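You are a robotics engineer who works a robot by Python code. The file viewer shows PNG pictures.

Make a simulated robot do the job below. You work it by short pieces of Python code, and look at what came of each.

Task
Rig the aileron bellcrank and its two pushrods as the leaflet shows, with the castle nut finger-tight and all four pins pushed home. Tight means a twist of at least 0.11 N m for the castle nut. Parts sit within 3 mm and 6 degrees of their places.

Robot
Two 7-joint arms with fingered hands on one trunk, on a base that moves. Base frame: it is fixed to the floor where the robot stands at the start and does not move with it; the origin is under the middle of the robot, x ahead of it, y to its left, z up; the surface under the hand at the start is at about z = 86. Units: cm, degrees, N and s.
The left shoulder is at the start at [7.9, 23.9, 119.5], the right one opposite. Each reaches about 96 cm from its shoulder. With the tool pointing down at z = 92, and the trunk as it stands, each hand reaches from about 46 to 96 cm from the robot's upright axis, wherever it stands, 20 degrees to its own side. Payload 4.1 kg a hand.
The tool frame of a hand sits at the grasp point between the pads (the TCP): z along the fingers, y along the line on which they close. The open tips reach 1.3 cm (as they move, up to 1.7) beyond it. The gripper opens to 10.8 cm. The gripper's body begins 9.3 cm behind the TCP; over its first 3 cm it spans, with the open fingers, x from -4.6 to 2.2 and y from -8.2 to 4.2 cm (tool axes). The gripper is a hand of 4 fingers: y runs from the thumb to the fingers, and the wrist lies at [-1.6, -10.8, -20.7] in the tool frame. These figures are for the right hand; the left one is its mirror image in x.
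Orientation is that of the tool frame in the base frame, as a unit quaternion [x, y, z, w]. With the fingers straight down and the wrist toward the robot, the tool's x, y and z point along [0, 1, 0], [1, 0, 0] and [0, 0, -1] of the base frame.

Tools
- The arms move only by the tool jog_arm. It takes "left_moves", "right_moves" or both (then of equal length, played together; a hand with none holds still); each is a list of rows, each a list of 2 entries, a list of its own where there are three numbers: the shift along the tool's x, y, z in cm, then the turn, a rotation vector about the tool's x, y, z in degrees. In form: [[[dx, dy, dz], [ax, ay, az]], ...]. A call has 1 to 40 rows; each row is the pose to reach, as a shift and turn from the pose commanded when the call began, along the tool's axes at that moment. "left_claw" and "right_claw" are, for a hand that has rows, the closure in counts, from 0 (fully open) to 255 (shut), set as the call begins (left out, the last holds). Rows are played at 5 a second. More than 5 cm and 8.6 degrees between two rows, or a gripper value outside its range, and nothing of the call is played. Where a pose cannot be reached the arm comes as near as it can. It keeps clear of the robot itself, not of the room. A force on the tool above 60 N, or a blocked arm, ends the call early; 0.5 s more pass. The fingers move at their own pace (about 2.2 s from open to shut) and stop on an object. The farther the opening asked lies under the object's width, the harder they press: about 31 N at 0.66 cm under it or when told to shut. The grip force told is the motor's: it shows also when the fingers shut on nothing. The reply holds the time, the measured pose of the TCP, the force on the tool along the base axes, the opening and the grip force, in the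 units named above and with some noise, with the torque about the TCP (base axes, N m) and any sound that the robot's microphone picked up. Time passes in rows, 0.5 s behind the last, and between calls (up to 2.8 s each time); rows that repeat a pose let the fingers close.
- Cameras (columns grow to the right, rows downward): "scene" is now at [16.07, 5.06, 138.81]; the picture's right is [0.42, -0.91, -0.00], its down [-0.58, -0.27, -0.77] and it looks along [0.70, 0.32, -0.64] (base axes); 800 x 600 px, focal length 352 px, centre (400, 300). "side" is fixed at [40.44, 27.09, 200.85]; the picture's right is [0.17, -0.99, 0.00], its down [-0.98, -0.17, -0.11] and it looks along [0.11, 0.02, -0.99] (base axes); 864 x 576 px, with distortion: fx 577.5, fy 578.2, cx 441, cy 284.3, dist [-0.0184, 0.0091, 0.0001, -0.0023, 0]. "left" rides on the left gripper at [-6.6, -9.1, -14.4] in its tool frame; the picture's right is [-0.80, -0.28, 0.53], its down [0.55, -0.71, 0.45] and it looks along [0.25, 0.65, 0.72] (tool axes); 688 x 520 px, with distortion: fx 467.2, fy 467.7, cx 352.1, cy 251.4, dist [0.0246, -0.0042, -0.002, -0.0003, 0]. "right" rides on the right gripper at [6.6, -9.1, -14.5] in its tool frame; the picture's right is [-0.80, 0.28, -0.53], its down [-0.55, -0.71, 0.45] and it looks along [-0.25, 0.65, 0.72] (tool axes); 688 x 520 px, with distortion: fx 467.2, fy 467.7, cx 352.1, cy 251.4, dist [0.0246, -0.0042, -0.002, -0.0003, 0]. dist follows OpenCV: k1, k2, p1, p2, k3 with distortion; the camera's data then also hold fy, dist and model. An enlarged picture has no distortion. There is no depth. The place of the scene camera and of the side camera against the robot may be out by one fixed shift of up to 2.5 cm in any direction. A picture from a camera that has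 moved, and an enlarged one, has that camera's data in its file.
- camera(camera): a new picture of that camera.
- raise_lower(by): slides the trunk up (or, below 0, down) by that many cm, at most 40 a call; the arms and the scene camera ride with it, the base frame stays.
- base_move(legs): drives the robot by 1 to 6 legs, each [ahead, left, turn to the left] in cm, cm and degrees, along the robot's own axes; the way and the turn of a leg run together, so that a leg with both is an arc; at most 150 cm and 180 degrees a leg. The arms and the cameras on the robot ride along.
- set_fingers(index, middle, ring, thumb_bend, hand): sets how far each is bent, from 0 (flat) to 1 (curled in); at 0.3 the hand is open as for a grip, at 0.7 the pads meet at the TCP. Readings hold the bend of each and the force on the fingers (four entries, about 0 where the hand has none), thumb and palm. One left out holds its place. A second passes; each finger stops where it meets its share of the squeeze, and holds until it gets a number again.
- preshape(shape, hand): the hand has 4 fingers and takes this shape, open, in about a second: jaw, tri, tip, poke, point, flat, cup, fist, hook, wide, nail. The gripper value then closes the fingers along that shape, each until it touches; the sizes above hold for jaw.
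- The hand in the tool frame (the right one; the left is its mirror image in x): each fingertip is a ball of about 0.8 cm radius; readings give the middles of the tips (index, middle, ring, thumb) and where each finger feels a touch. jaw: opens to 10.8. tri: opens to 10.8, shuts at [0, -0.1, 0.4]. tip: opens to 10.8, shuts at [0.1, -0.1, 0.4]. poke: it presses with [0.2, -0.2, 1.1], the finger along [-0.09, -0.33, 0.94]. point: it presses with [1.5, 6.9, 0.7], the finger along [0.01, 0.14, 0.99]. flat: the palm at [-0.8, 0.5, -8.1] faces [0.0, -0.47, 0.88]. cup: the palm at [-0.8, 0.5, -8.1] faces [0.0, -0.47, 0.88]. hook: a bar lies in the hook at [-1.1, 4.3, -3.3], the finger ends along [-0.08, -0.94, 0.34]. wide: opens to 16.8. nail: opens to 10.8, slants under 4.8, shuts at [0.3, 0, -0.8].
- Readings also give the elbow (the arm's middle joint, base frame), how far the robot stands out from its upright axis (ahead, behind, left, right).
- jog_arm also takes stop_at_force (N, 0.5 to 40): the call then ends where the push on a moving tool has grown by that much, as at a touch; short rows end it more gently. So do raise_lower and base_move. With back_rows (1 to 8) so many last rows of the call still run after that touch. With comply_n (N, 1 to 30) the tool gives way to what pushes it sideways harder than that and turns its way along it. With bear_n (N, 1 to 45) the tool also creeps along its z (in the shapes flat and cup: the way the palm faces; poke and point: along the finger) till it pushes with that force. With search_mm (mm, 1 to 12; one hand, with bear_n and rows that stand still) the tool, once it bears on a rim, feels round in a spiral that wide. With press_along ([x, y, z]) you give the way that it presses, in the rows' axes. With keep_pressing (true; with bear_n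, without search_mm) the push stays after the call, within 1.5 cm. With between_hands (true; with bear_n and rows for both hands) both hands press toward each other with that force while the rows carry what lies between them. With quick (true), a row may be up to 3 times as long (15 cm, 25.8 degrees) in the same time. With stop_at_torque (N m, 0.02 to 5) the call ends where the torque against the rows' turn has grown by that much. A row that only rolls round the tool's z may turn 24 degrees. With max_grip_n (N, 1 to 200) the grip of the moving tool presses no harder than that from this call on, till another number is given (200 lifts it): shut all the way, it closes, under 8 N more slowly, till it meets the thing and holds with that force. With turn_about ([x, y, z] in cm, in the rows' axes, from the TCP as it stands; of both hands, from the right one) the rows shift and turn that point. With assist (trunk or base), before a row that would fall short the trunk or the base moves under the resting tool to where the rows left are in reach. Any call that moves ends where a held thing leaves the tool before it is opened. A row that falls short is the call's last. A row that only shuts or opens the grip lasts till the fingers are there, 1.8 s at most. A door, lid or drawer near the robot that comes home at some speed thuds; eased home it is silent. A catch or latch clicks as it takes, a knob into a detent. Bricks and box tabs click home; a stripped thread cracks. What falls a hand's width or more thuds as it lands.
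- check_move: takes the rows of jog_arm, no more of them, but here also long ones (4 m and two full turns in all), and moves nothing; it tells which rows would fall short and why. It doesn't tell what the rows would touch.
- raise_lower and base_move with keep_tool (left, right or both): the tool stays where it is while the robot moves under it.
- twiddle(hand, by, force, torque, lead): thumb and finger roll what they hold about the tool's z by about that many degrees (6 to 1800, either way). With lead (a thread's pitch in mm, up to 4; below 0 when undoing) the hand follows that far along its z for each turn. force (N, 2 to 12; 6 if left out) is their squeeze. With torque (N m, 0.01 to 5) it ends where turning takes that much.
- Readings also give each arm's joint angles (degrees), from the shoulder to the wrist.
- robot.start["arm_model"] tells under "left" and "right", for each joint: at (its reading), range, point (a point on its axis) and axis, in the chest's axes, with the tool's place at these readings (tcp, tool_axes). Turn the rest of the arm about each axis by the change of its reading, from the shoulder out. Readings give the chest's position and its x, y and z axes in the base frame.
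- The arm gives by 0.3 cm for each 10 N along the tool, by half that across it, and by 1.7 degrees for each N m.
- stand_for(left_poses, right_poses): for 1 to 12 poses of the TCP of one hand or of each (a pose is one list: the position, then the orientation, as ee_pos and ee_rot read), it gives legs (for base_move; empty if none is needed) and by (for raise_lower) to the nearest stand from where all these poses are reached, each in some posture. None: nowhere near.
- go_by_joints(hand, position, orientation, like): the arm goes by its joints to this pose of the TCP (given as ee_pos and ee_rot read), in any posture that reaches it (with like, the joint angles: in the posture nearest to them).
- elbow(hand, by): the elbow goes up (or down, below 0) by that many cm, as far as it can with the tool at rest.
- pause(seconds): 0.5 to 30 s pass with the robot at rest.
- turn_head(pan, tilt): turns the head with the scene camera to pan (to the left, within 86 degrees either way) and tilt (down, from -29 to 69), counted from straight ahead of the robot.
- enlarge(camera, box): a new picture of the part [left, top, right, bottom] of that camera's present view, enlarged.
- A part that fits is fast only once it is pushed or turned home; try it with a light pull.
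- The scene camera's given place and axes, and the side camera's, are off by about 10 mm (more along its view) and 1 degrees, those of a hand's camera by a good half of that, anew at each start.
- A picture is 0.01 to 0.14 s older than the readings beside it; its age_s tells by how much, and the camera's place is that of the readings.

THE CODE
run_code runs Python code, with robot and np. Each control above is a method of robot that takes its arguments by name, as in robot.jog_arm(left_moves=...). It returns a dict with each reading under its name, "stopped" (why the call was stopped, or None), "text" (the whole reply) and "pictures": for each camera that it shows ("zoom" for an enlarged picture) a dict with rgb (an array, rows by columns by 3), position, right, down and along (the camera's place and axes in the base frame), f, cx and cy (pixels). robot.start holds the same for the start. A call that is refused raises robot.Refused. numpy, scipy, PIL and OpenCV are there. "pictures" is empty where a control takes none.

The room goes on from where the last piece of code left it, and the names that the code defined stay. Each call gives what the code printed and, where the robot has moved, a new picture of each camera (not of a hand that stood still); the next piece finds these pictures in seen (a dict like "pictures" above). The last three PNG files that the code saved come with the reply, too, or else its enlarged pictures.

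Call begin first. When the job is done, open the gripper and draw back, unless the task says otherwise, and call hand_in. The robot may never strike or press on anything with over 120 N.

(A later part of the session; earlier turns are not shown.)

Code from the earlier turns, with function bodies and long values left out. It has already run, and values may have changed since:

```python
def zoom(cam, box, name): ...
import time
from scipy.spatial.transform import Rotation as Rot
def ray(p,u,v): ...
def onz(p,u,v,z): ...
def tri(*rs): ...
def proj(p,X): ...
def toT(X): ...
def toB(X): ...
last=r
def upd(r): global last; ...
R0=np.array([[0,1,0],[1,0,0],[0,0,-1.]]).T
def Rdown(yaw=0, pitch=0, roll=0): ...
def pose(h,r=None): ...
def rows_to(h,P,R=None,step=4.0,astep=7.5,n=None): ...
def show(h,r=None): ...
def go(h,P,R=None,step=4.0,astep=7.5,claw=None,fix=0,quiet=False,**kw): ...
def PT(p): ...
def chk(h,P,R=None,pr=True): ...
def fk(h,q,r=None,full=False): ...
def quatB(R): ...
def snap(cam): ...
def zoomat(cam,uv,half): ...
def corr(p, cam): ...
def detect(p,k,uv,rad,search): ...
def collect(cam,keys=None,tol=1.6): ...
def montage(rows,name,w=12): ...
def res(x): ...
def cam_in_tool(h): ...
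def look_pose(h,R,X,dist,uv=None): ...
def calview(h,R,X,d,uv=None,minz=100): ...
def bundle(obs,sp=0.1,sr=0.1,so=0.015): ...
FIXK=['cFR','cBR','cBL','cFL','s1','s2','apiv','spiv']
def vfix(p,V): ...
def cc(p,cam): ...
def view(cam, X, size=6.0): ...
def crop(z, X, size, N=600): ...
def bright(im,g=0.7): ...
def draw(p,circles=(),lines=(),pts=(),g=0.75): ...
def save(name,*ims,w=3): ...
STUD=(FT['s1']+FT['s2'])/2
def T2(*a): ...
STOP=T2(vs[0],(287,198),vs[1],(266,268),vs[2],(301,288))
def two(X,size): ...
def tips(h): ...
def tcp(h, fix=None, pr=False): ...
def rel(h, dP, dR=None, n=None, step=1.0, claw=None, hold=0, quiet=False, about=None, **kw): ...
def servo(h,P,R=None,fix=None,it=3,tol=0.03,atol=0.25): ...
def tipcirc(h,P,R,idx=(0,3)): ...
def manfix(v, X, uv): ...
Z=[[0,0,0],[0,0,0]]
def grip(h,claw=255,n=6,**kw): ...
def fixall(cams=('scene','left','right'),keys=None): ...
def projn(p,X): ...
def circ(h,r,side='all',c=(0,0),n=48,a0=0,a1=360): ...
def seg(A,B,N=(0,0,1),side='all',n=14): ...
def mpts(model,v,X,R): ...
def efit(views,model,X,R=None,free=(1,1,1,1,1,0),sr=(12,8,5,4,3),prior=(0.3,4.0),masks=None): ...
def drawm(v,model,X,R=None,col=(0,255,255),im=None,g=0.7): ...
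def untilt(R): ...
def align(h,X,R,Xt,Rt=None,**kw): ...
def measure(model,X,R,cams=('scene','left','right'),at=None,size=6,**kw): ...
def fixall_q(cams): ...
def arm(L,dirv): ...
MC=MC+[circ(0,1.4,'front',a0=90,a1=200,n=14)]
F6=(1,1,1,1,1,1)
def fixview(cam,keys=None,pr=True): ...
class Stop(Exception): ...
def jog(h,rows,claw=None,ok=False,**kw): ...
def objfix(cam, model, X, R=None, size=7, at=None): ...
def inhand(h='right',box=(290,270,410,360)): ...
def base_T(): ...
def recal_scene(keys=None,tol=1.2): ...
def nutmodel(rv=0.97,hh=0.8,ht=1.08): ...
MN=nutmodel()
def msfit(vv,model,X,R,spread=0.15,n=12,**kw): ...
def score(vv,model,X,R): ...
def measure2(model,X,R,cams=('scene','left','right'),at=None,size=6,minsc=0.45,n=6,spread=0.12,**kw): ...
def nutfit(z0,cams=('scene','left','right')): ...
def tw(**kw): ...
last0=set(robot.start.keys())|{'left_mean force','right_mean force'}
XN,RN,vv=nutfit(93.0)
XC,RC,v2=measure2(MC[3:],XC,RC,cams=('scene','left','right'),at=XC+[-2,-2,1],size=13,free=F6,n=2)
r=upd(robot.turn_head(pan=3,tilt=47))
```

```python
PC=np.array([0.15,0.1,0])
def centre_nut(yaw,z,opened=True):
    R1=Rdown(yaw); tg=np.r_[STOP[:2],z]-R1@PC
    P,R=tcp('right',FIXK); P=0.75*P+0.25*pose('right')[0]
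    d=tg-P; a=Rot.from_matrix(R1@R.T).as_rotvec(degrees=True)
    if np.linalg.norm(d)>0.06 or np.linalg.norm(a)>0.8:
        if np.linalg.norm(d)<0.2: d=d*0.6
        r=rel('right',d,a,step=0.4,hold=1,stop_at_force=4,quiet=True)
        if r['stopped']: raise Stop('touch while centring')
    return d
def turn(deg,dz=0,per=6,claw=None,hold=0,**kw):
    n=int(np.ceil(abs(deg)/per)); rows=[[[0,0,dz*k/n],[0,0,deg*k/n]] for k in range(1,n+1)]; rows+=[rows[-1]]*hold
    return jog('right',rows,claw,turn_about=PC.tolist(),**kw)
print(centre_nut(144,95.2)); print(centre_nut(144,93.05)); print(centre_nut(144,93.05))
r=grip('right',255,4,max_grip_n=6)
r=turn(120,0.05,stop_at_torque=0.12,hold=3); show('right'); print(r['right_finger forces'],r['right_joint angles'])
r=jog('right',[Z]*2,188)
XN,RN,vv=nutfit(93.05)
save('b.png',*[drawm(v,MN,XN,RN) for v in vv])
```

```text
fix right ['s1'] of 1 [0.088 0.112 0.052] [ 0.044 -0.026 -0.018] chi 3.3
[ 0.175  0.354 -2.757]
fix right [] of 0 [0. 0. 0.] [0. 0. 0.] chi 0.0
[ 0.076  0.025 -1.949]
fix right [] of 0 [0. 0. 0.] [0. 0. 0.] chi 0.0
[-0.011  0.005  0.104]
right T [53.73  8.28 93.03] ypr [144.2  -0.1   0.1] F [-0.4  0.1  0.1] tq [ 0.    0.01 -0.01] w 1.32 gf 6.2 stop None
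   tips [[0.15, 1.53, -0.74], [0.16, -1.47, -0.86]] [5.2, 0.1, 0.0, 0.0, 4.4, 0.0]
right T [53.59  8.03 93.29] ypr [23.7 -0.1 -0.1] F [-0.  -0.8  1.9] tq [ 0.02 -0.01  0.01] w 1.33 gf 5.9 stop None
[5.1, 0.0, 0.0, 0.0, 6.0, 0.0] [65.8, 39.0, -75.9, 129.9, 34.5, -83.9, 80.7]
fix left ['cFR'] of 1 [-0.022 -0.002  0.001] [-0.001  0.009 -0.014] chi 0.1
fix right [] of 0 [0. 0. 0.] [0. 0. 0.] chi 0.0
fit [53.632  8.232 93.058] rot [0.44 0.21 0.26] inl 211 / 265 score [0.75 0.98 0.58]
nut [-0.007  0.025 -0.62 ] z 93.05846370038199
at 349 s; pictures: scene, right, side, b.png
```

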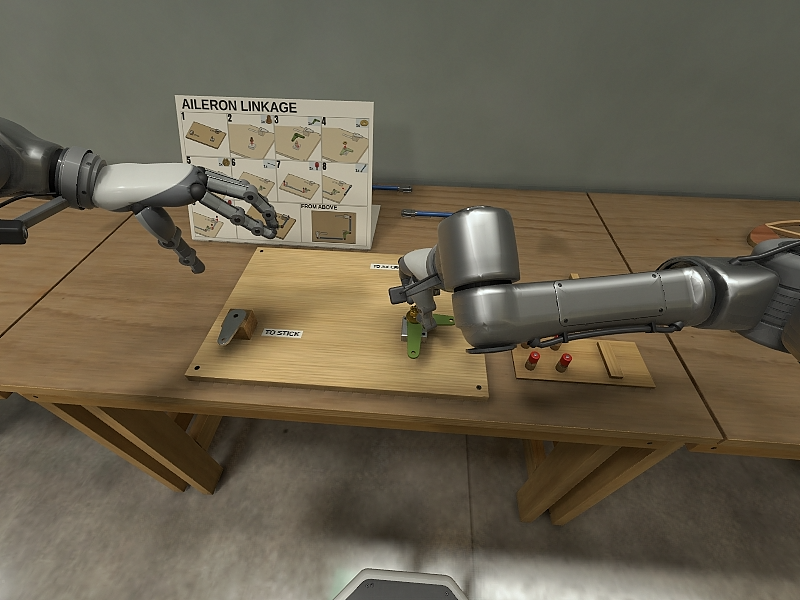

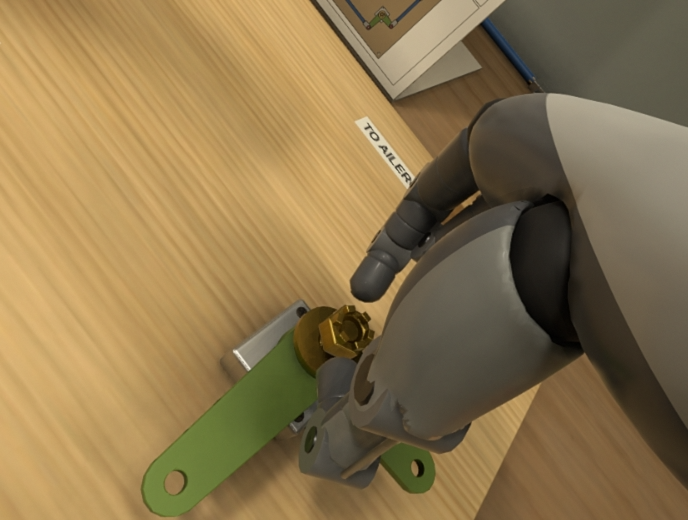

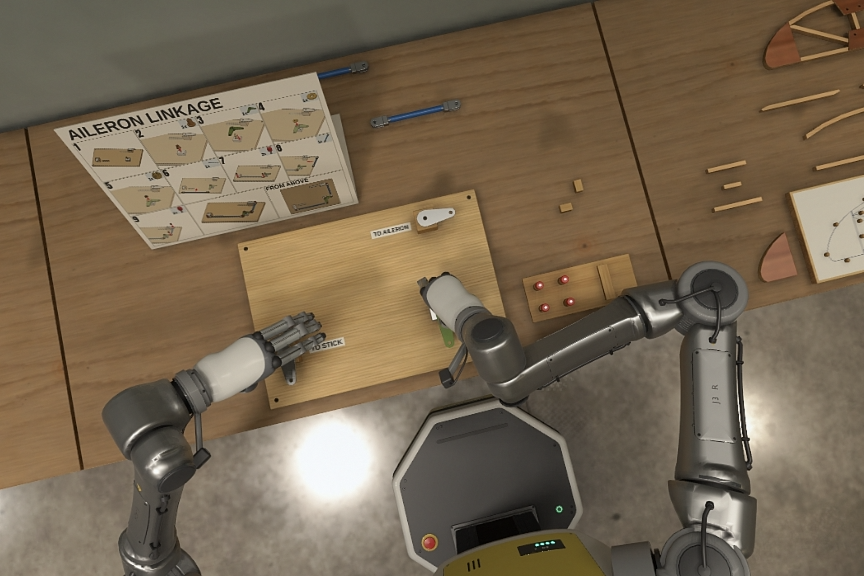

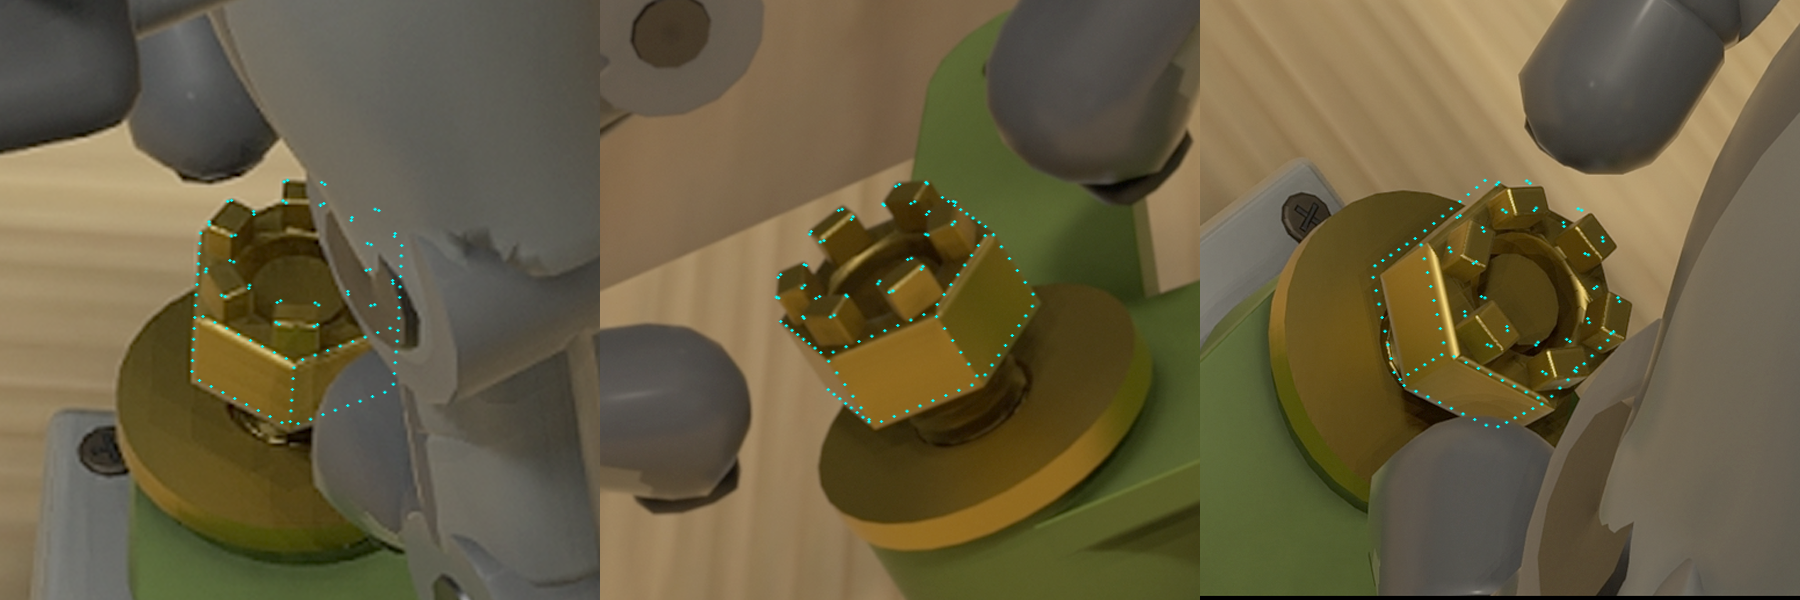

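```python
import io,contextlib
def yaw_of(h): return Rot.from_matrix(pose(h)[1]@R0.T).as_euler('ZYX',degrees=True)[0]
def stroke(zmin=92.62,gripn=6,tq=0.1):
    global XN,RN,vv
    ny=np.degrees(np.arctan2(RN[1,0],RN[0,0])); y0=(ny+30-112)%60+112
    z=max(XN[2]-0.03,zmin)
    with contextlib.redirect_stdout(io.StringIO()):
        r=turn(-(y0-yaw_of('right')),per=8,claw=185,stop_at_force=5)
        if r['stopped']: raise Stop('touch on the way back')
        d=centre_nut(y0,z)
    r=jog('right',[Z]*4,255,max_grip_n=gripn); f0=toT(r['right_mean force']); z0=pose('right')[0][2]
    deg=min(135,y0-22)
    r=turn(deg,0.15*deg/360*(z>zmin),stop_at_torque=tq,hold=2); st=r['stopped']
    print(f'from {y0:.0f} to {yaw_of("right"):.0f} z {z0:.2f}->{pose("right")[0][2]:.2f} d',d.round(2),'F0',f0.round(1),'F',toT(r['right_ft_force']).round(1),'tq',r['right_wrist_torque'][2],'w',r['right_grip_width'],st)
    r=jog('right',[Z]*2,185)
    with contextlib.redirect_stdout(io.StringIO()): XN,RN,vv=nutfit(XN[2]-0.05,cams=('scene','left'))
    print('    nut z',XN[2].round(3),'yaw',np.degrees(np.arctan2(RN[1,0],RN[0,0])).round(1),np.round(score(vv,MN,XN,RN),2))
    return st
t0=time.time()
for i in range(5):
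    if stroke(): break
print(time.time()-t0)
save('b.png',*[drawm(v,MN,XN,RN) for v in vv])
```

```text
from 150 to 22 z 92.89->92.79 d [ 0.12  0.08 -0.23] F0 [ 0.9 -0.1  0.2] F [ 0.5 -3.2  0.7] tq 0.04 w 1.17 None
    nut z 93.006 yaw 56.4 [0.71 0.99]
from 146 to 22 z 93.00->92.92 d [-0.05 -0.1   0.02] F0 [-0.9  0.6  0. ] F [-0.2 -1.9  1.8] tq 0.06 w 1.2 None
    nut z 92.957 yaw -0.0 [0.67 0.98]
from 150 to 22 z 92.79->93.09 d [0.06 0.01 0.02] F0 [-0.1  0.4  0.1] F [ 0.5 -1.7  2.2] tq 0.03 w 1.34 None
    nut z 92.905 yaw -1.2 [0.75 0.98]
from 149 to 22 z 92.74->92.94 d [-0.05  0.08  0.07] F0 [-0.3  0.2  0.1] F [ 1.9 -3.3  4.2] tq 0.03 w 1.49 None
    nut z 92.85 yaw 0.2 [0.69 0.98]
from 150 to 22 z 92.74->92.91 d [-0.02  0.07  0.01] F0 [-0.2  0.1  0.1] F [ 1.1 -4.   1.8] tq 0.04 w 1.46 None
    nut z 92.807 yaw 57.7 [0.65 0.99]
230.99782752990723
at 416 s; pictures: scene, right, side, b.png
```

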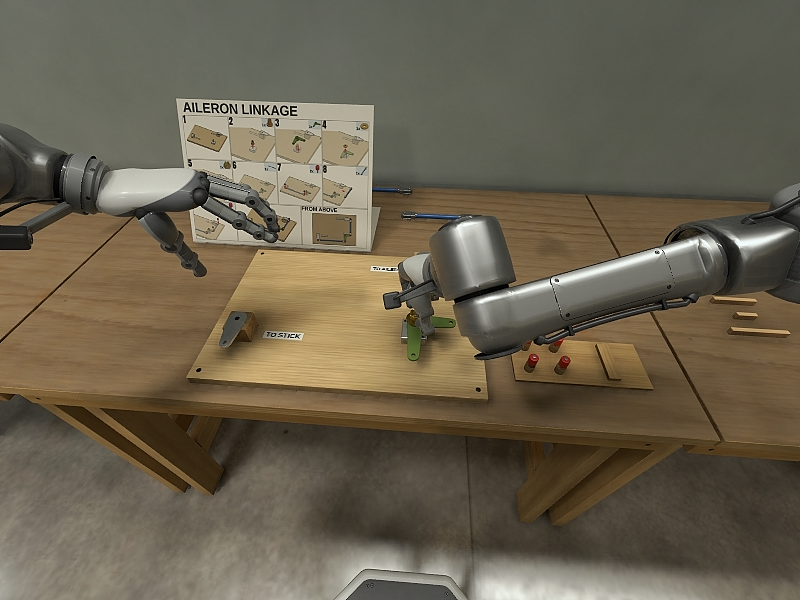

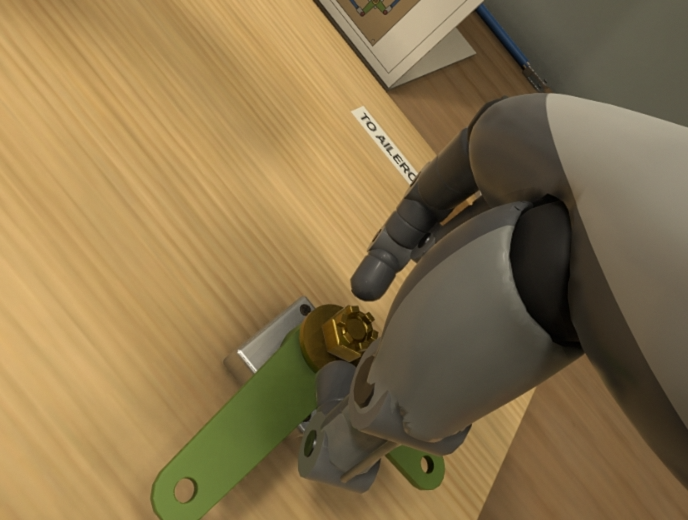

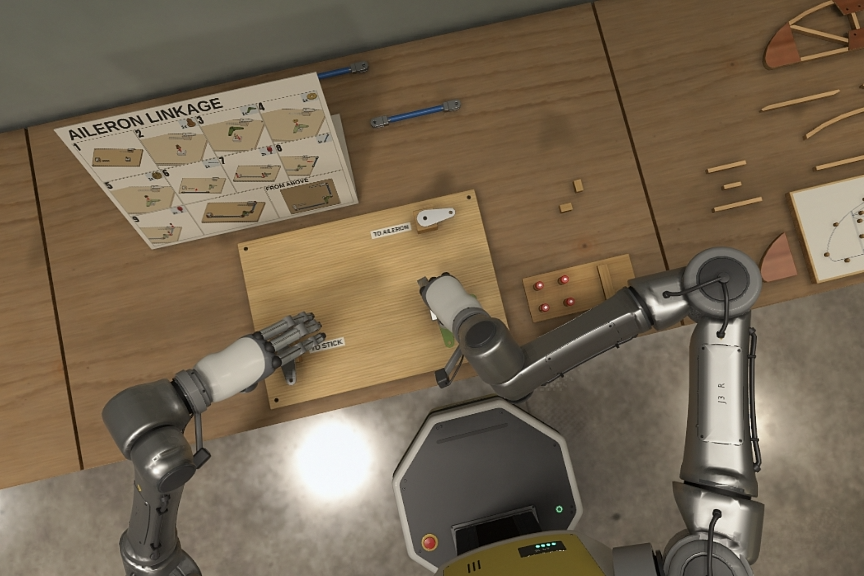

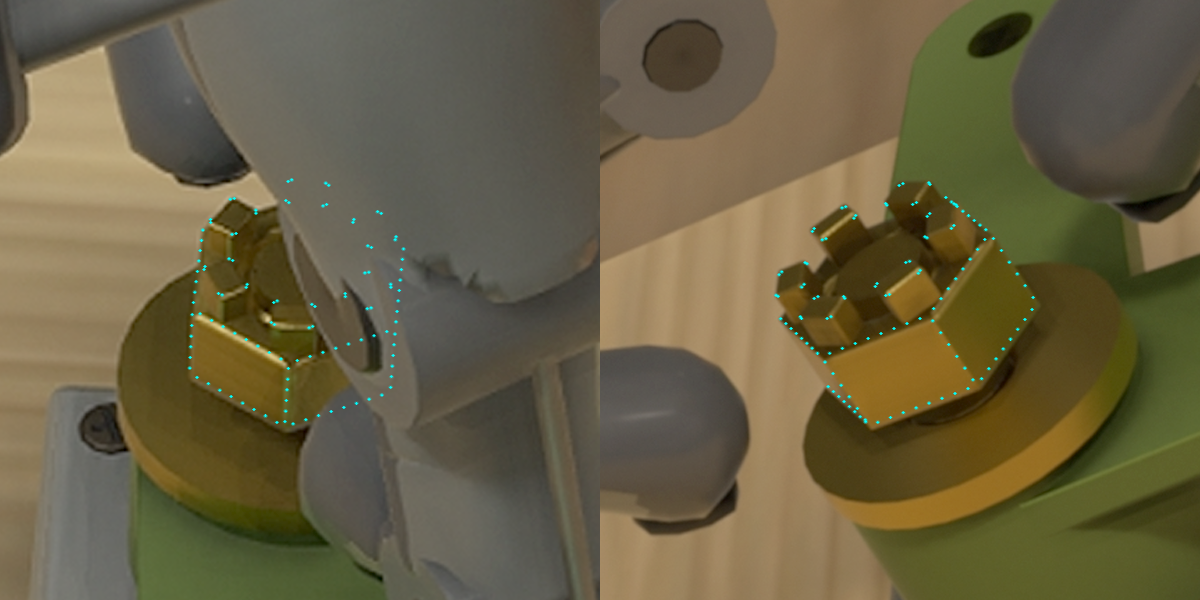

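```python
def turn(deg,dz=0,per=6,claw=None,hold=0,sh=(0,0,0),**kw):
    R=pose('right')[1]; s=R.T@np.array(sh,float)+[0,0,dz]
    n=int(np.ceil(abs(deg)/per)); rows=[[(s*k/n).tolist(),[0,0,deg*k/n]] for k in range(1,n+1)]; rows+=[rows[-1]]*hold
    return jog('right',rows,claw,turn_about=PC.tolist(),**kw)
SHF=np.array([0.03,-0.1,0.05])
def stroke(zmin=92.66,gripn=6,tq=0.1):
    global XN,RN,vv
    ny=np.degrees(np.arctan2(RN[1,0],RN[0,0])); y0=(ny+30-112)%60+112
    z=max(XN[2]-0.0,zmin)
    with contextlib.redirect_stdout(io.StringIO()):
        r=turn(-(y0-yaw_of('right')),per=8,claw=185,sh=-SHF+[0,0,0.1],stop_at_force=5)
        if r['stopped']: raise Stop('touch on the way back')
        d=centre_nut(y0,z)
    r=jog('right',[Z]*4,255,max_grip_n=gripn); f0=toT(r['right_mean force']); z0=pose('right')[0][2]
    deg=min(135,y0-22)
    r=turn(deg,0.15*deg/360*(z>zmin),sh=SHF,stop_at_torque=tq,hold=2); st=r['stopped']
    print(f'from {y0:.0f} to {yaw_of("right"):.0f} z {z0:.2f}->{pose("right")[0][2]:.2f} d',d.round(2),'F0',f0.round(1),'F',toT(r['right_ft_force']).round(1),'tq',r['right_wrist_torque'][2],'w',r['right_grip_width'],st)
    r=jog('right',[Z]*2,185)
    with contextlib.redirect_stdout(io.StringIO()): XN,RN,vv=nutfit(XN[2]-0.05,cams=('scene','left'))
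    print('    nut z',XN[2].round(3),'yaw',np.degrees(np.arctan2(RN[1,0],RN[0,0])).round(1),np.round(score(vv,MN,XN,RN),2))
    return st
for i in range(6):
    if stroke(): break
save('b.png',*[drawm(v,MN,XN,RN) for v in vv])
```

```text
from 148 to 22 z 92.73->92.93 d [-0.02 -0.25 -0.12] F0 [ 0.4 -0.2  0.2] F [ 0.9 -1.2  2.5] tq -0.03 w 1.32 None
    nut z 92.749 yaw 57.7 [0.72 0.98]
from 148 to 23 z 92.65->92.76 d [-0.05 -0.01 -0.03] F0 [-0.2  0.6  0.5] F [ 2.3 -0.3  1.1] tq 0.02 w 1.2 None
    nut z 92.701 yaw 57.8 [0.71 0.99]
from 148 to 22 z 92.62->92.96 d [-0.04 -0.   -0.04] F0 [ 0.4 -0.2  0.1] F [0.2 0.6 3.2] tq 0.02 w 1.31 None
    nut z 92.654 yaw 0.2 [0.74 0.98]
from 150 to 22 z 92.99->93.06 d [ 0.05  0.02 -0.02] F0 [-0.5  0.2  0.3] F [3.  0.8 2.5] tq 0.02 w 1.22 None
    nut z 92.61 yaw 57.5 [0.78 0.99]
from 147 to 22 z 92.90->93.28 d [ 0.11 -0.01  0.01] F0 [-0.2  0.5  0.5] F [ 0.4 -0.9  5.3] tq 0.0 w 1.14 None
    nut z 92.553 yaw -1.0 [0.77 0.97]
from 149 to 22 z 92.52->92.79 d [-0.18  0.02 -0.4 ] F0 [ 0.2 -0.1  0.1] F [ 1.6 -0.4  3.5] tq -0.02 w 1.23 None
    nut z 92.504 yaw 56.8 [0.78 0.99]
at 499 s; pictures: scene, side, b.png
```

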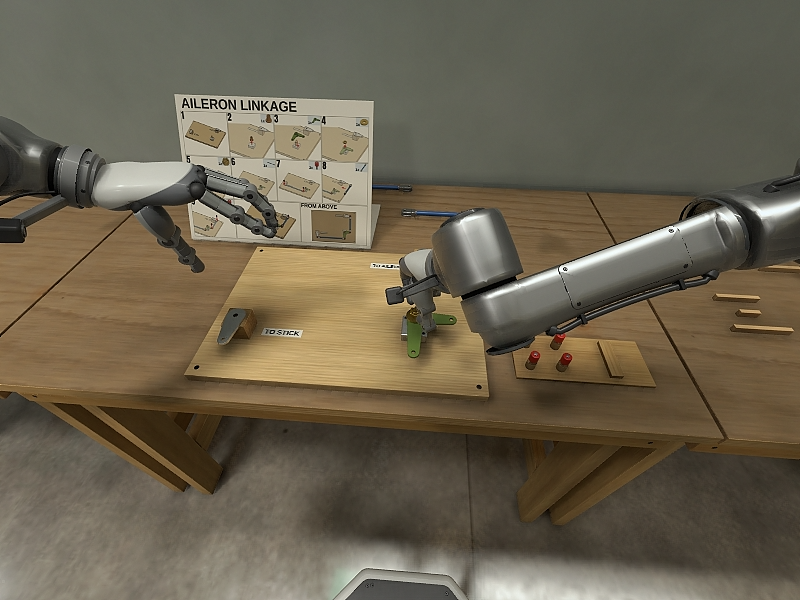

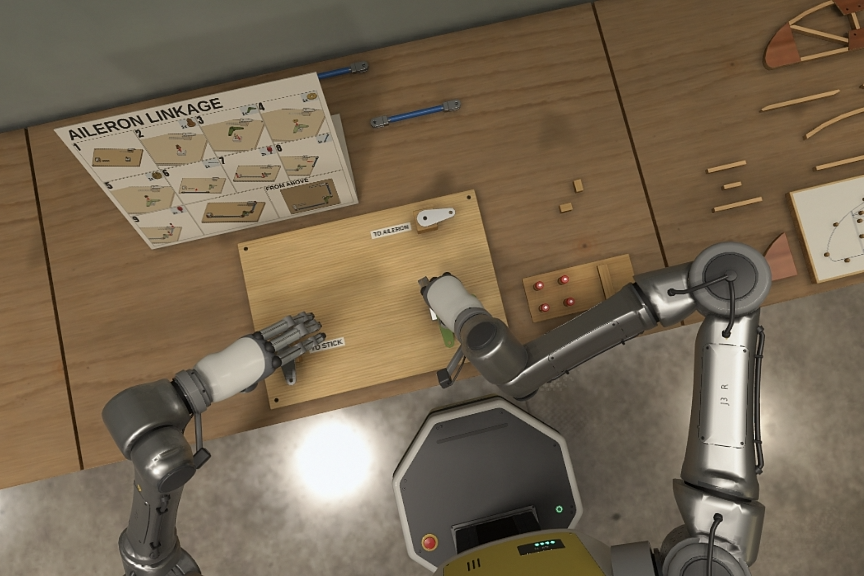

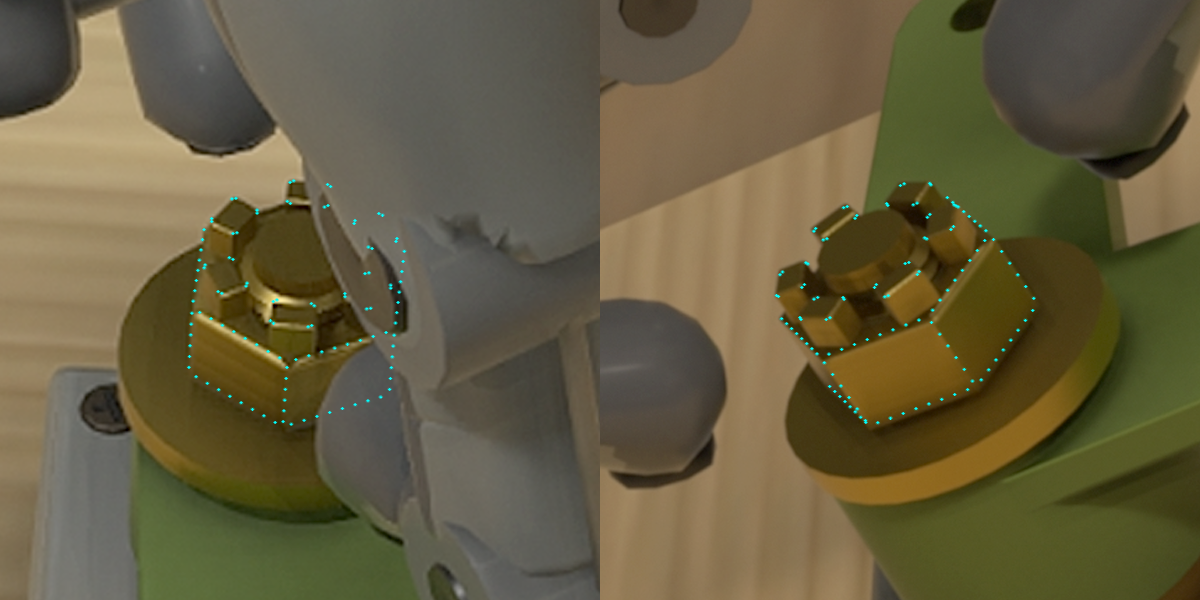

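```python
SHF=np.array([0.0,-0.09,-0.06])
for i in range(4):
    z_=XN[2]
    if stroke(zmin=92.62,gripn=7,tq=0.07) or z_-XN[2]<0.03: break
XC,RC,v2=measure2(MC[3:],XC,RC,cams=('scene','left','right'),at=XC+[-2,-2,1],size=13,free=F6,n=2,minsc=0.3); print(XC-STUD)
save('b.png',*[drawm(v,MN,XN,RN) for v in vv]); save('a.png',*[drawm(v,MC[3:],XC,RC) for v in v2])
```

```text
from 147 to 22 z 92.80->92.84 d [ 0.03  0.02 -0.05] F0 [-0.3  0.5  0.6] F [3.6 2.8 4.7] tq 0.04 w 1.28 None
    nut z 92.459 yaw 57.3 [0.77 0.98]
from 147 to 22 z 92.49->92.69 d [ 0.1   0.08 -0.25] F0 [0.  0.2 0.1] F [0.1 1.7 3.3] tq 0.05 w 1.16 None
    nut z 92.412 yaw 0.8 [0.71 0.95]
from 151 to 22 z 92.61->92.77 d [-0.04 -0.06 -0.08] F0 [-0.3  0.1  0.7] F [3.  3.4 4. ] tq 0.02 w 1.33 None
    nut z 92.4 yaw 28.6 [0.69 0.93]
fix right [] of 0 [0. 0. 0.] [0. 0. 0.] chi 0.0
fit [53.645  8.177 90.029] rot [ 0.3  -0.66 -0.38] inl 377 / 426 score [0.92 0.88 0.39]
[ 0.012 -0.035  0.42 ]
at 542 s; pictures: scene, side, b.png, a.png
```

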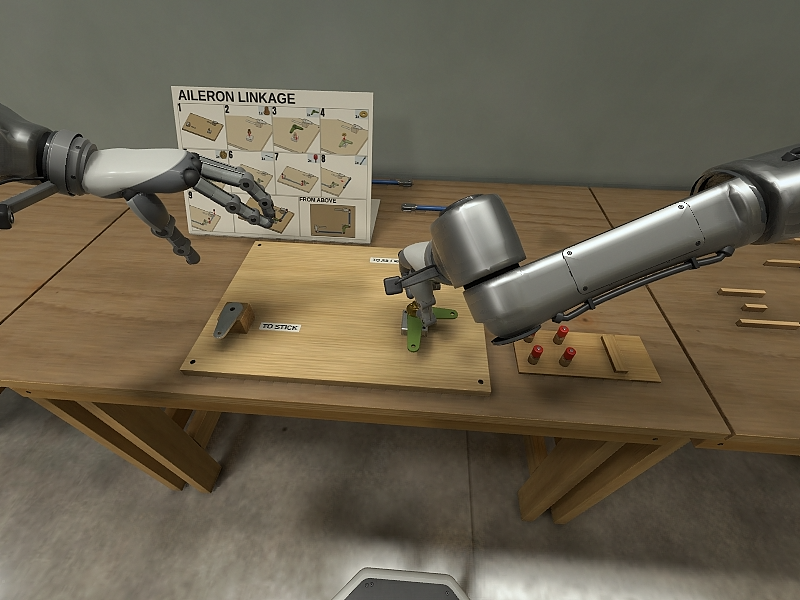

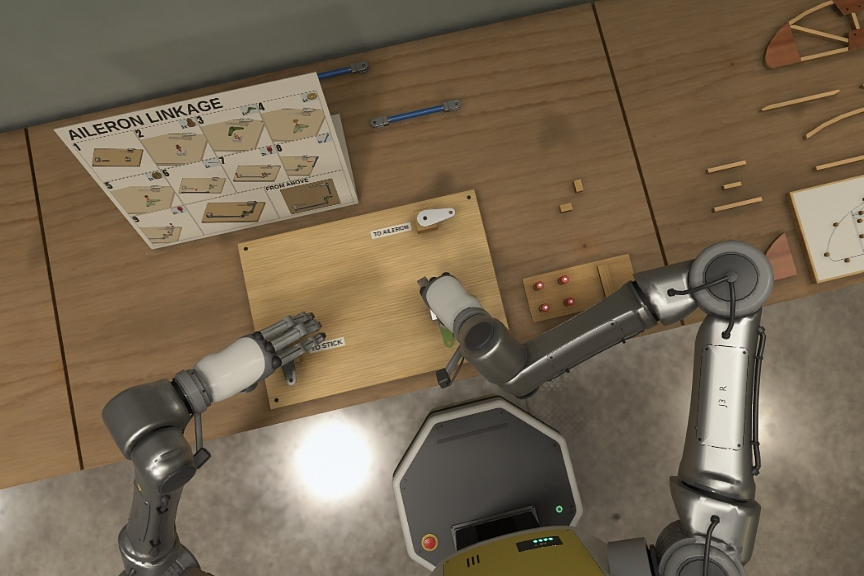

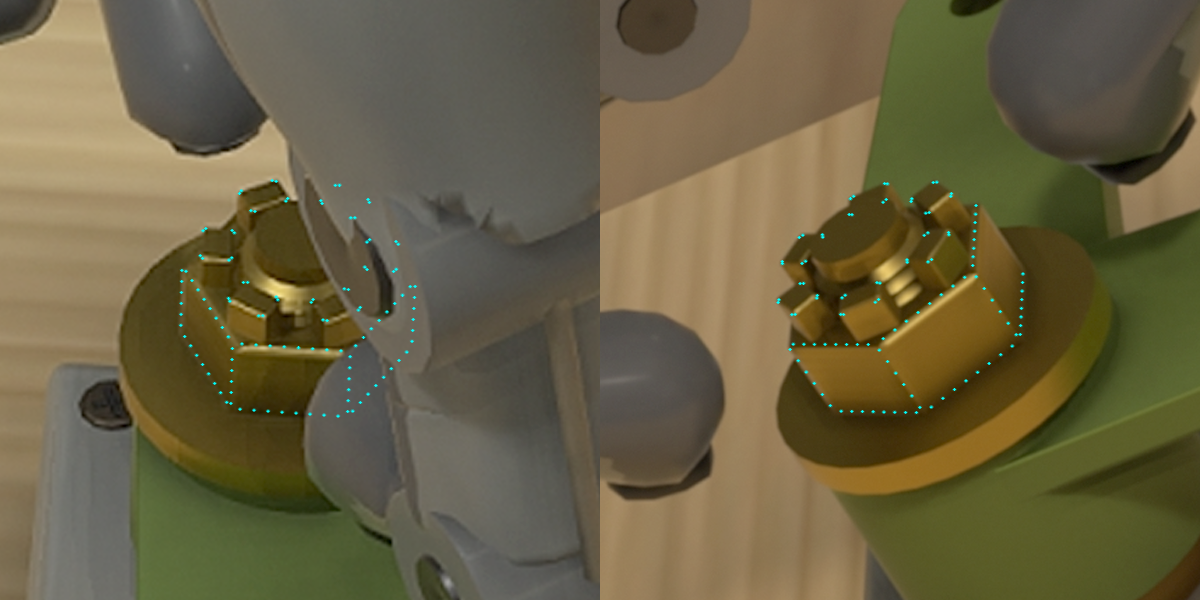

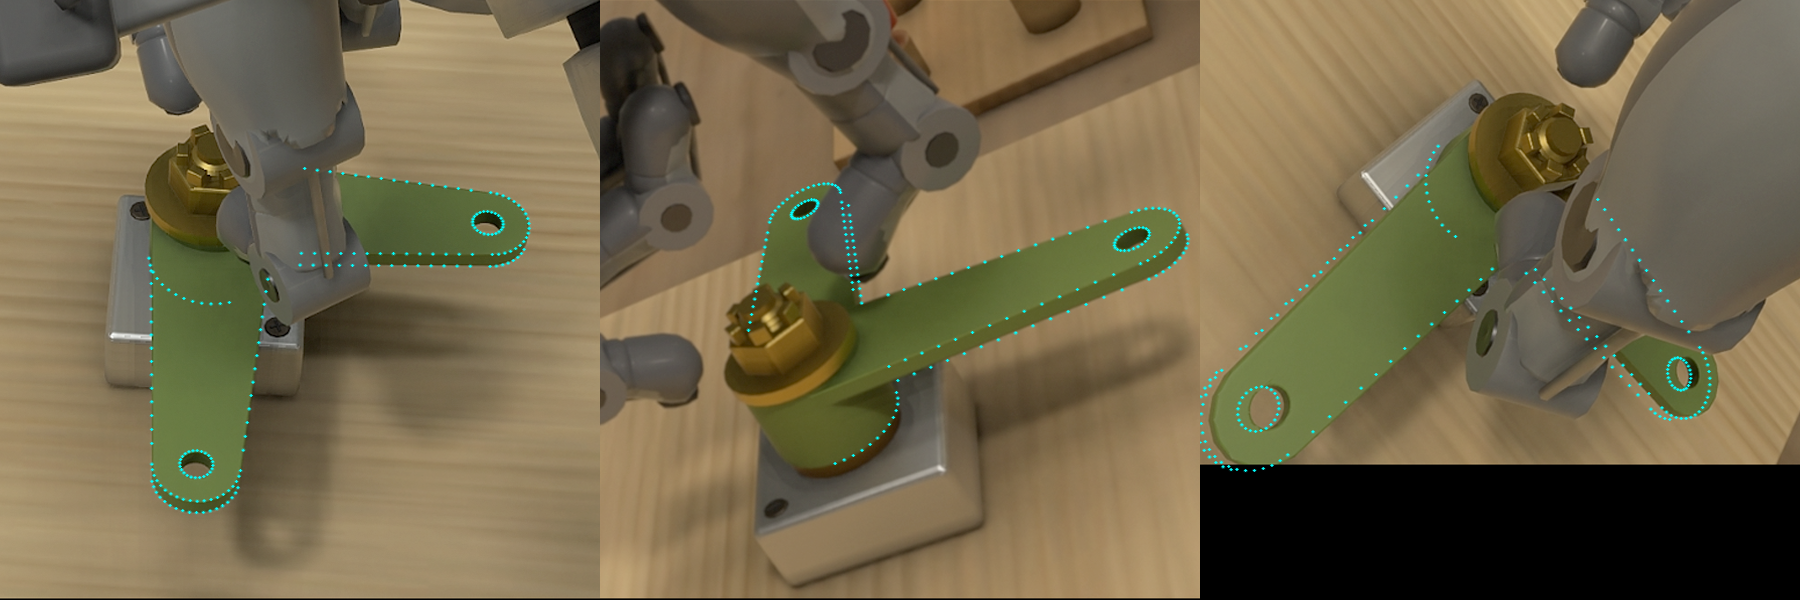

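```python
def tqavg(h='right',n=12):
    L=[];Fs=[]
    for i in range(n):
        r=upd(robot.pause(seconds=0.5)); L.append(r[h+'_wrist_torque']); Fs.append(r[h+'_mean force'])
    return toT(np.mean(L,0)),toT(np.mean(Fs,0))
r=turn(-(118.6-yaw_of('right')),per=8,claw=185,sh=[0,0,0.2],stop_at_force=5)
print(centre_nut(118.6,92.55)); print(centre_nut(118.6,92.52))
T0,F0_=tqavg(); print('zero',T0,F0_); show('right')
r=grip('right',255,5,max_grip_n=7.5)
r=grip('right',255,5,max_grip_n=16)
print(tqavg(n=6))
fixall_q(('scene','left'))
save('a.png',*[view(c,STOP-[0,0,.6],6) for c in ('scene','left','right')])
```

```text
fix right [] of 0 [0. 0. 0.] [0. 0. 0.] chi 0.0
[ 0.123  0.04  -0.368]
fix right ['cFL'] of 1 [ 0.113  0.009 -0.032] [-0.018 -0.034 -0.072] chi 2.8
[-0.06   0.022  0.047]
zero [ 0.003 -0.007 -0.001] [ 0.044 -0.06   0.047]
right T [53.87  8.3  92.42] ypr [118.6   0.1   0.2] F [ 0.1 -0.6  0.4] tq [ 0.01 -0.01  0.03] w 2.95 gf 0.1 stop None
right T [53.85  8.32 92.44] ypr [118.6   0.1   0.2] F [-0.1  0.4  0.5] tq [-0.02  0.02 -0.01] w 1.25 gf 7.5 stop None
   tips [[0.2, 1.31, -0.73], [0.08, -1.43, -0.95]] [6.9, 0.0, 0.0, 0.1, 5.9, 0.1]
right T [53.89  8.31 92.47] ypr [118.5   0.1   0.2] F [0.1 1.2 1.1] tq [ 0.01 -0.01 -0.08] w 1.1 gf 15.9 stop None
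   tips [[0.44, 1.4, -0.82], [0.08, -1.43, -0.95]] [14.3, 0.0, 0.1, 0.0, 13.7, 0.0]
(array([-0.02 ,  0.018, -0.075]), array([1.081, 0.99 , 1.758]))
at 559 s; pictures: scene, right, side, a.png
```

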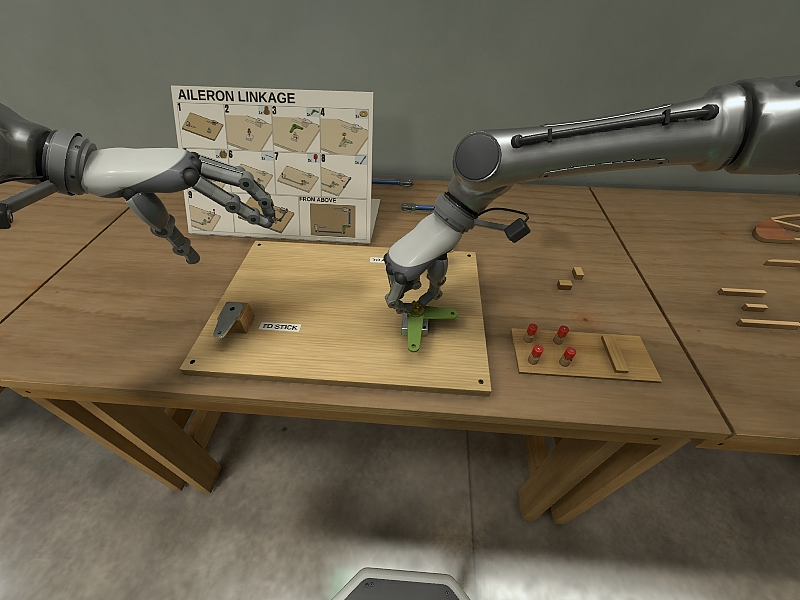

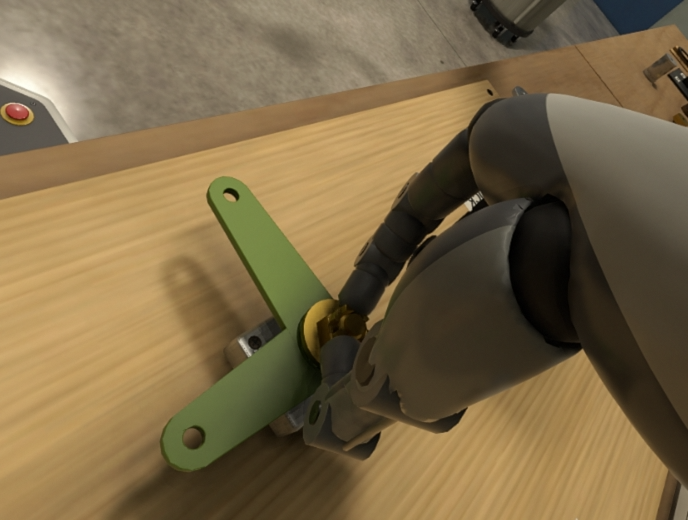

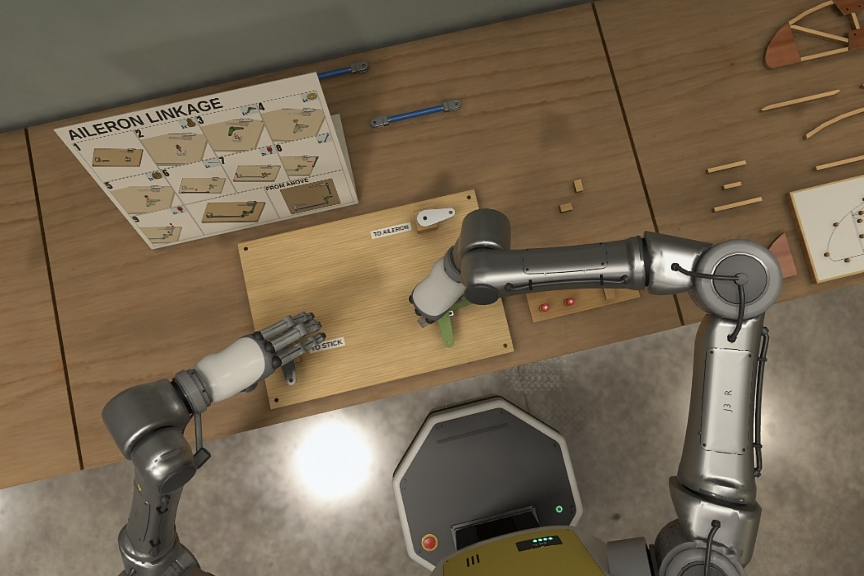

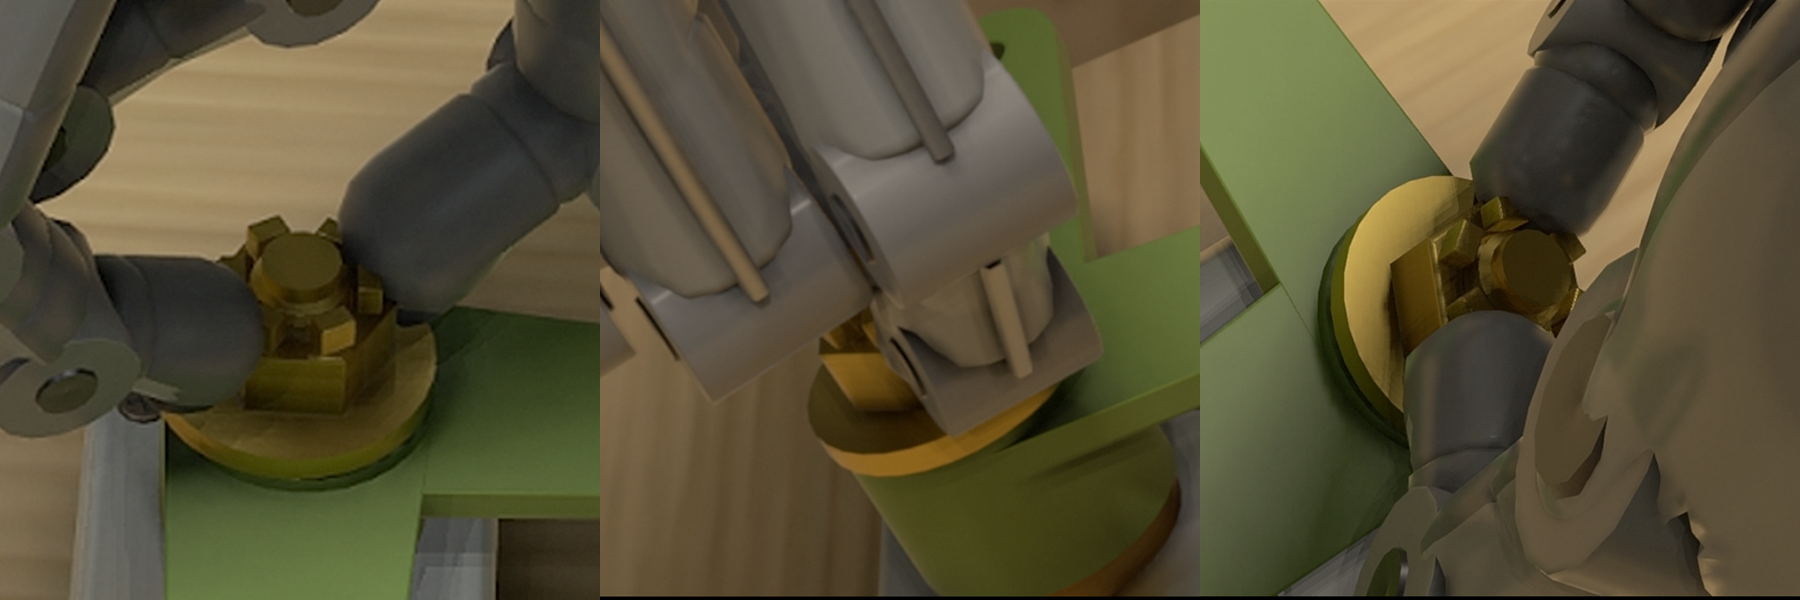

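```python
for i in range(12):
    r=turn(5,per=2.5,hold=1,stop_at_torque=0.15)
    T,Fm=tqavg(n=6); print(round(yaw_of('right'),1),'Tz',round(T[2],3),'F',Fm.round(1),'w',last['right_grip_width'],'gf',last['right_grasp_force'],tips('right')[[0,3]].tolist(),r['stopped'])
    if T[2]>0.165: break
save('a.png',*[view(c,STOP-[0,0,.6],6) for c in ('scene','left','right')])
```

```text
113.7 Tz 0.04 F [2.2 0.7 2.7] w 1.06 gf 16.0 [[0.18, 1.29, -0.75], [0.08, -1.43, -0.95]] None
108.6 Tz 0.087 F [0.3 0.3 2.7] w 1.05 gf 15.6 [[0.18, 1.29, -0.75], [0.08, -1.43, -0.95]] None
103.9 Tz 0.105 F [-0.1  2.9  3. ] w 1.04 gf 15.6 [[0.18, 1.29, -0.75], [0.08, -1.43, -0.95]] None
98.8 Tz 0.12 F [-0.1  2.8  2.5] w 1.08 gf 16.3 [[0.18, 1.29, -0.75], [0.08, -1.43, -0.95]] None
93.7 Tz 0.115 F [1.7 4.5 2.3] w 1.07 gf 15.7 [[0.18, 1.29, -0.75], [0.08, -1.43, -0.95]] None
88.5 Tz 0.133 F [2.3 3.3 4.3] w 1.12 gf 15.8 [[0.18, 1.29, -0.75], [0.08, -1.43, -0.95]] None
83.8 Tz 0.113 F [2.  4.4 2.2] w 1.09 gf 16.4 [[0.26, 1.45, -0.66], [0.09, -1.26, -0.91]] None
78.6 Tz 0.143 F [2.4 0.8 2.4] w 1.08 gf 15.9 [[0.44, 1.25, -0.68], [0.11, -1.45, -0.84]] None
73.6 Tz 0.12 F [ 2.6 -0.3  4.8] w 1.12 gf 15.9 [[0.44, 1.25, -0.68], [0.11, -1.45, -0.84]] None
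68.6 Tz 0.075 F [ 2.4 -0.4  4.8] w 1.15 gf 16.0 [[0.17, 1.27, -0.72], [0.05, -1.5, -0.93]] None
63.4 Tz 0.058 F [2.1 0.  5.2] w 1.16 gf 16.3 [[0.17, 1.27, -0.72], [0.03, -1.39, -0.87]] None
58.5 Tz 0.033 F [ 3.  -3.3  7.4] w 1.15 gf 16.1 [[0.17, 1.27, -0.72], [0.03, -1.39, -0.87]] None
at 606 s; pictures: scene, right, side, a.png
```

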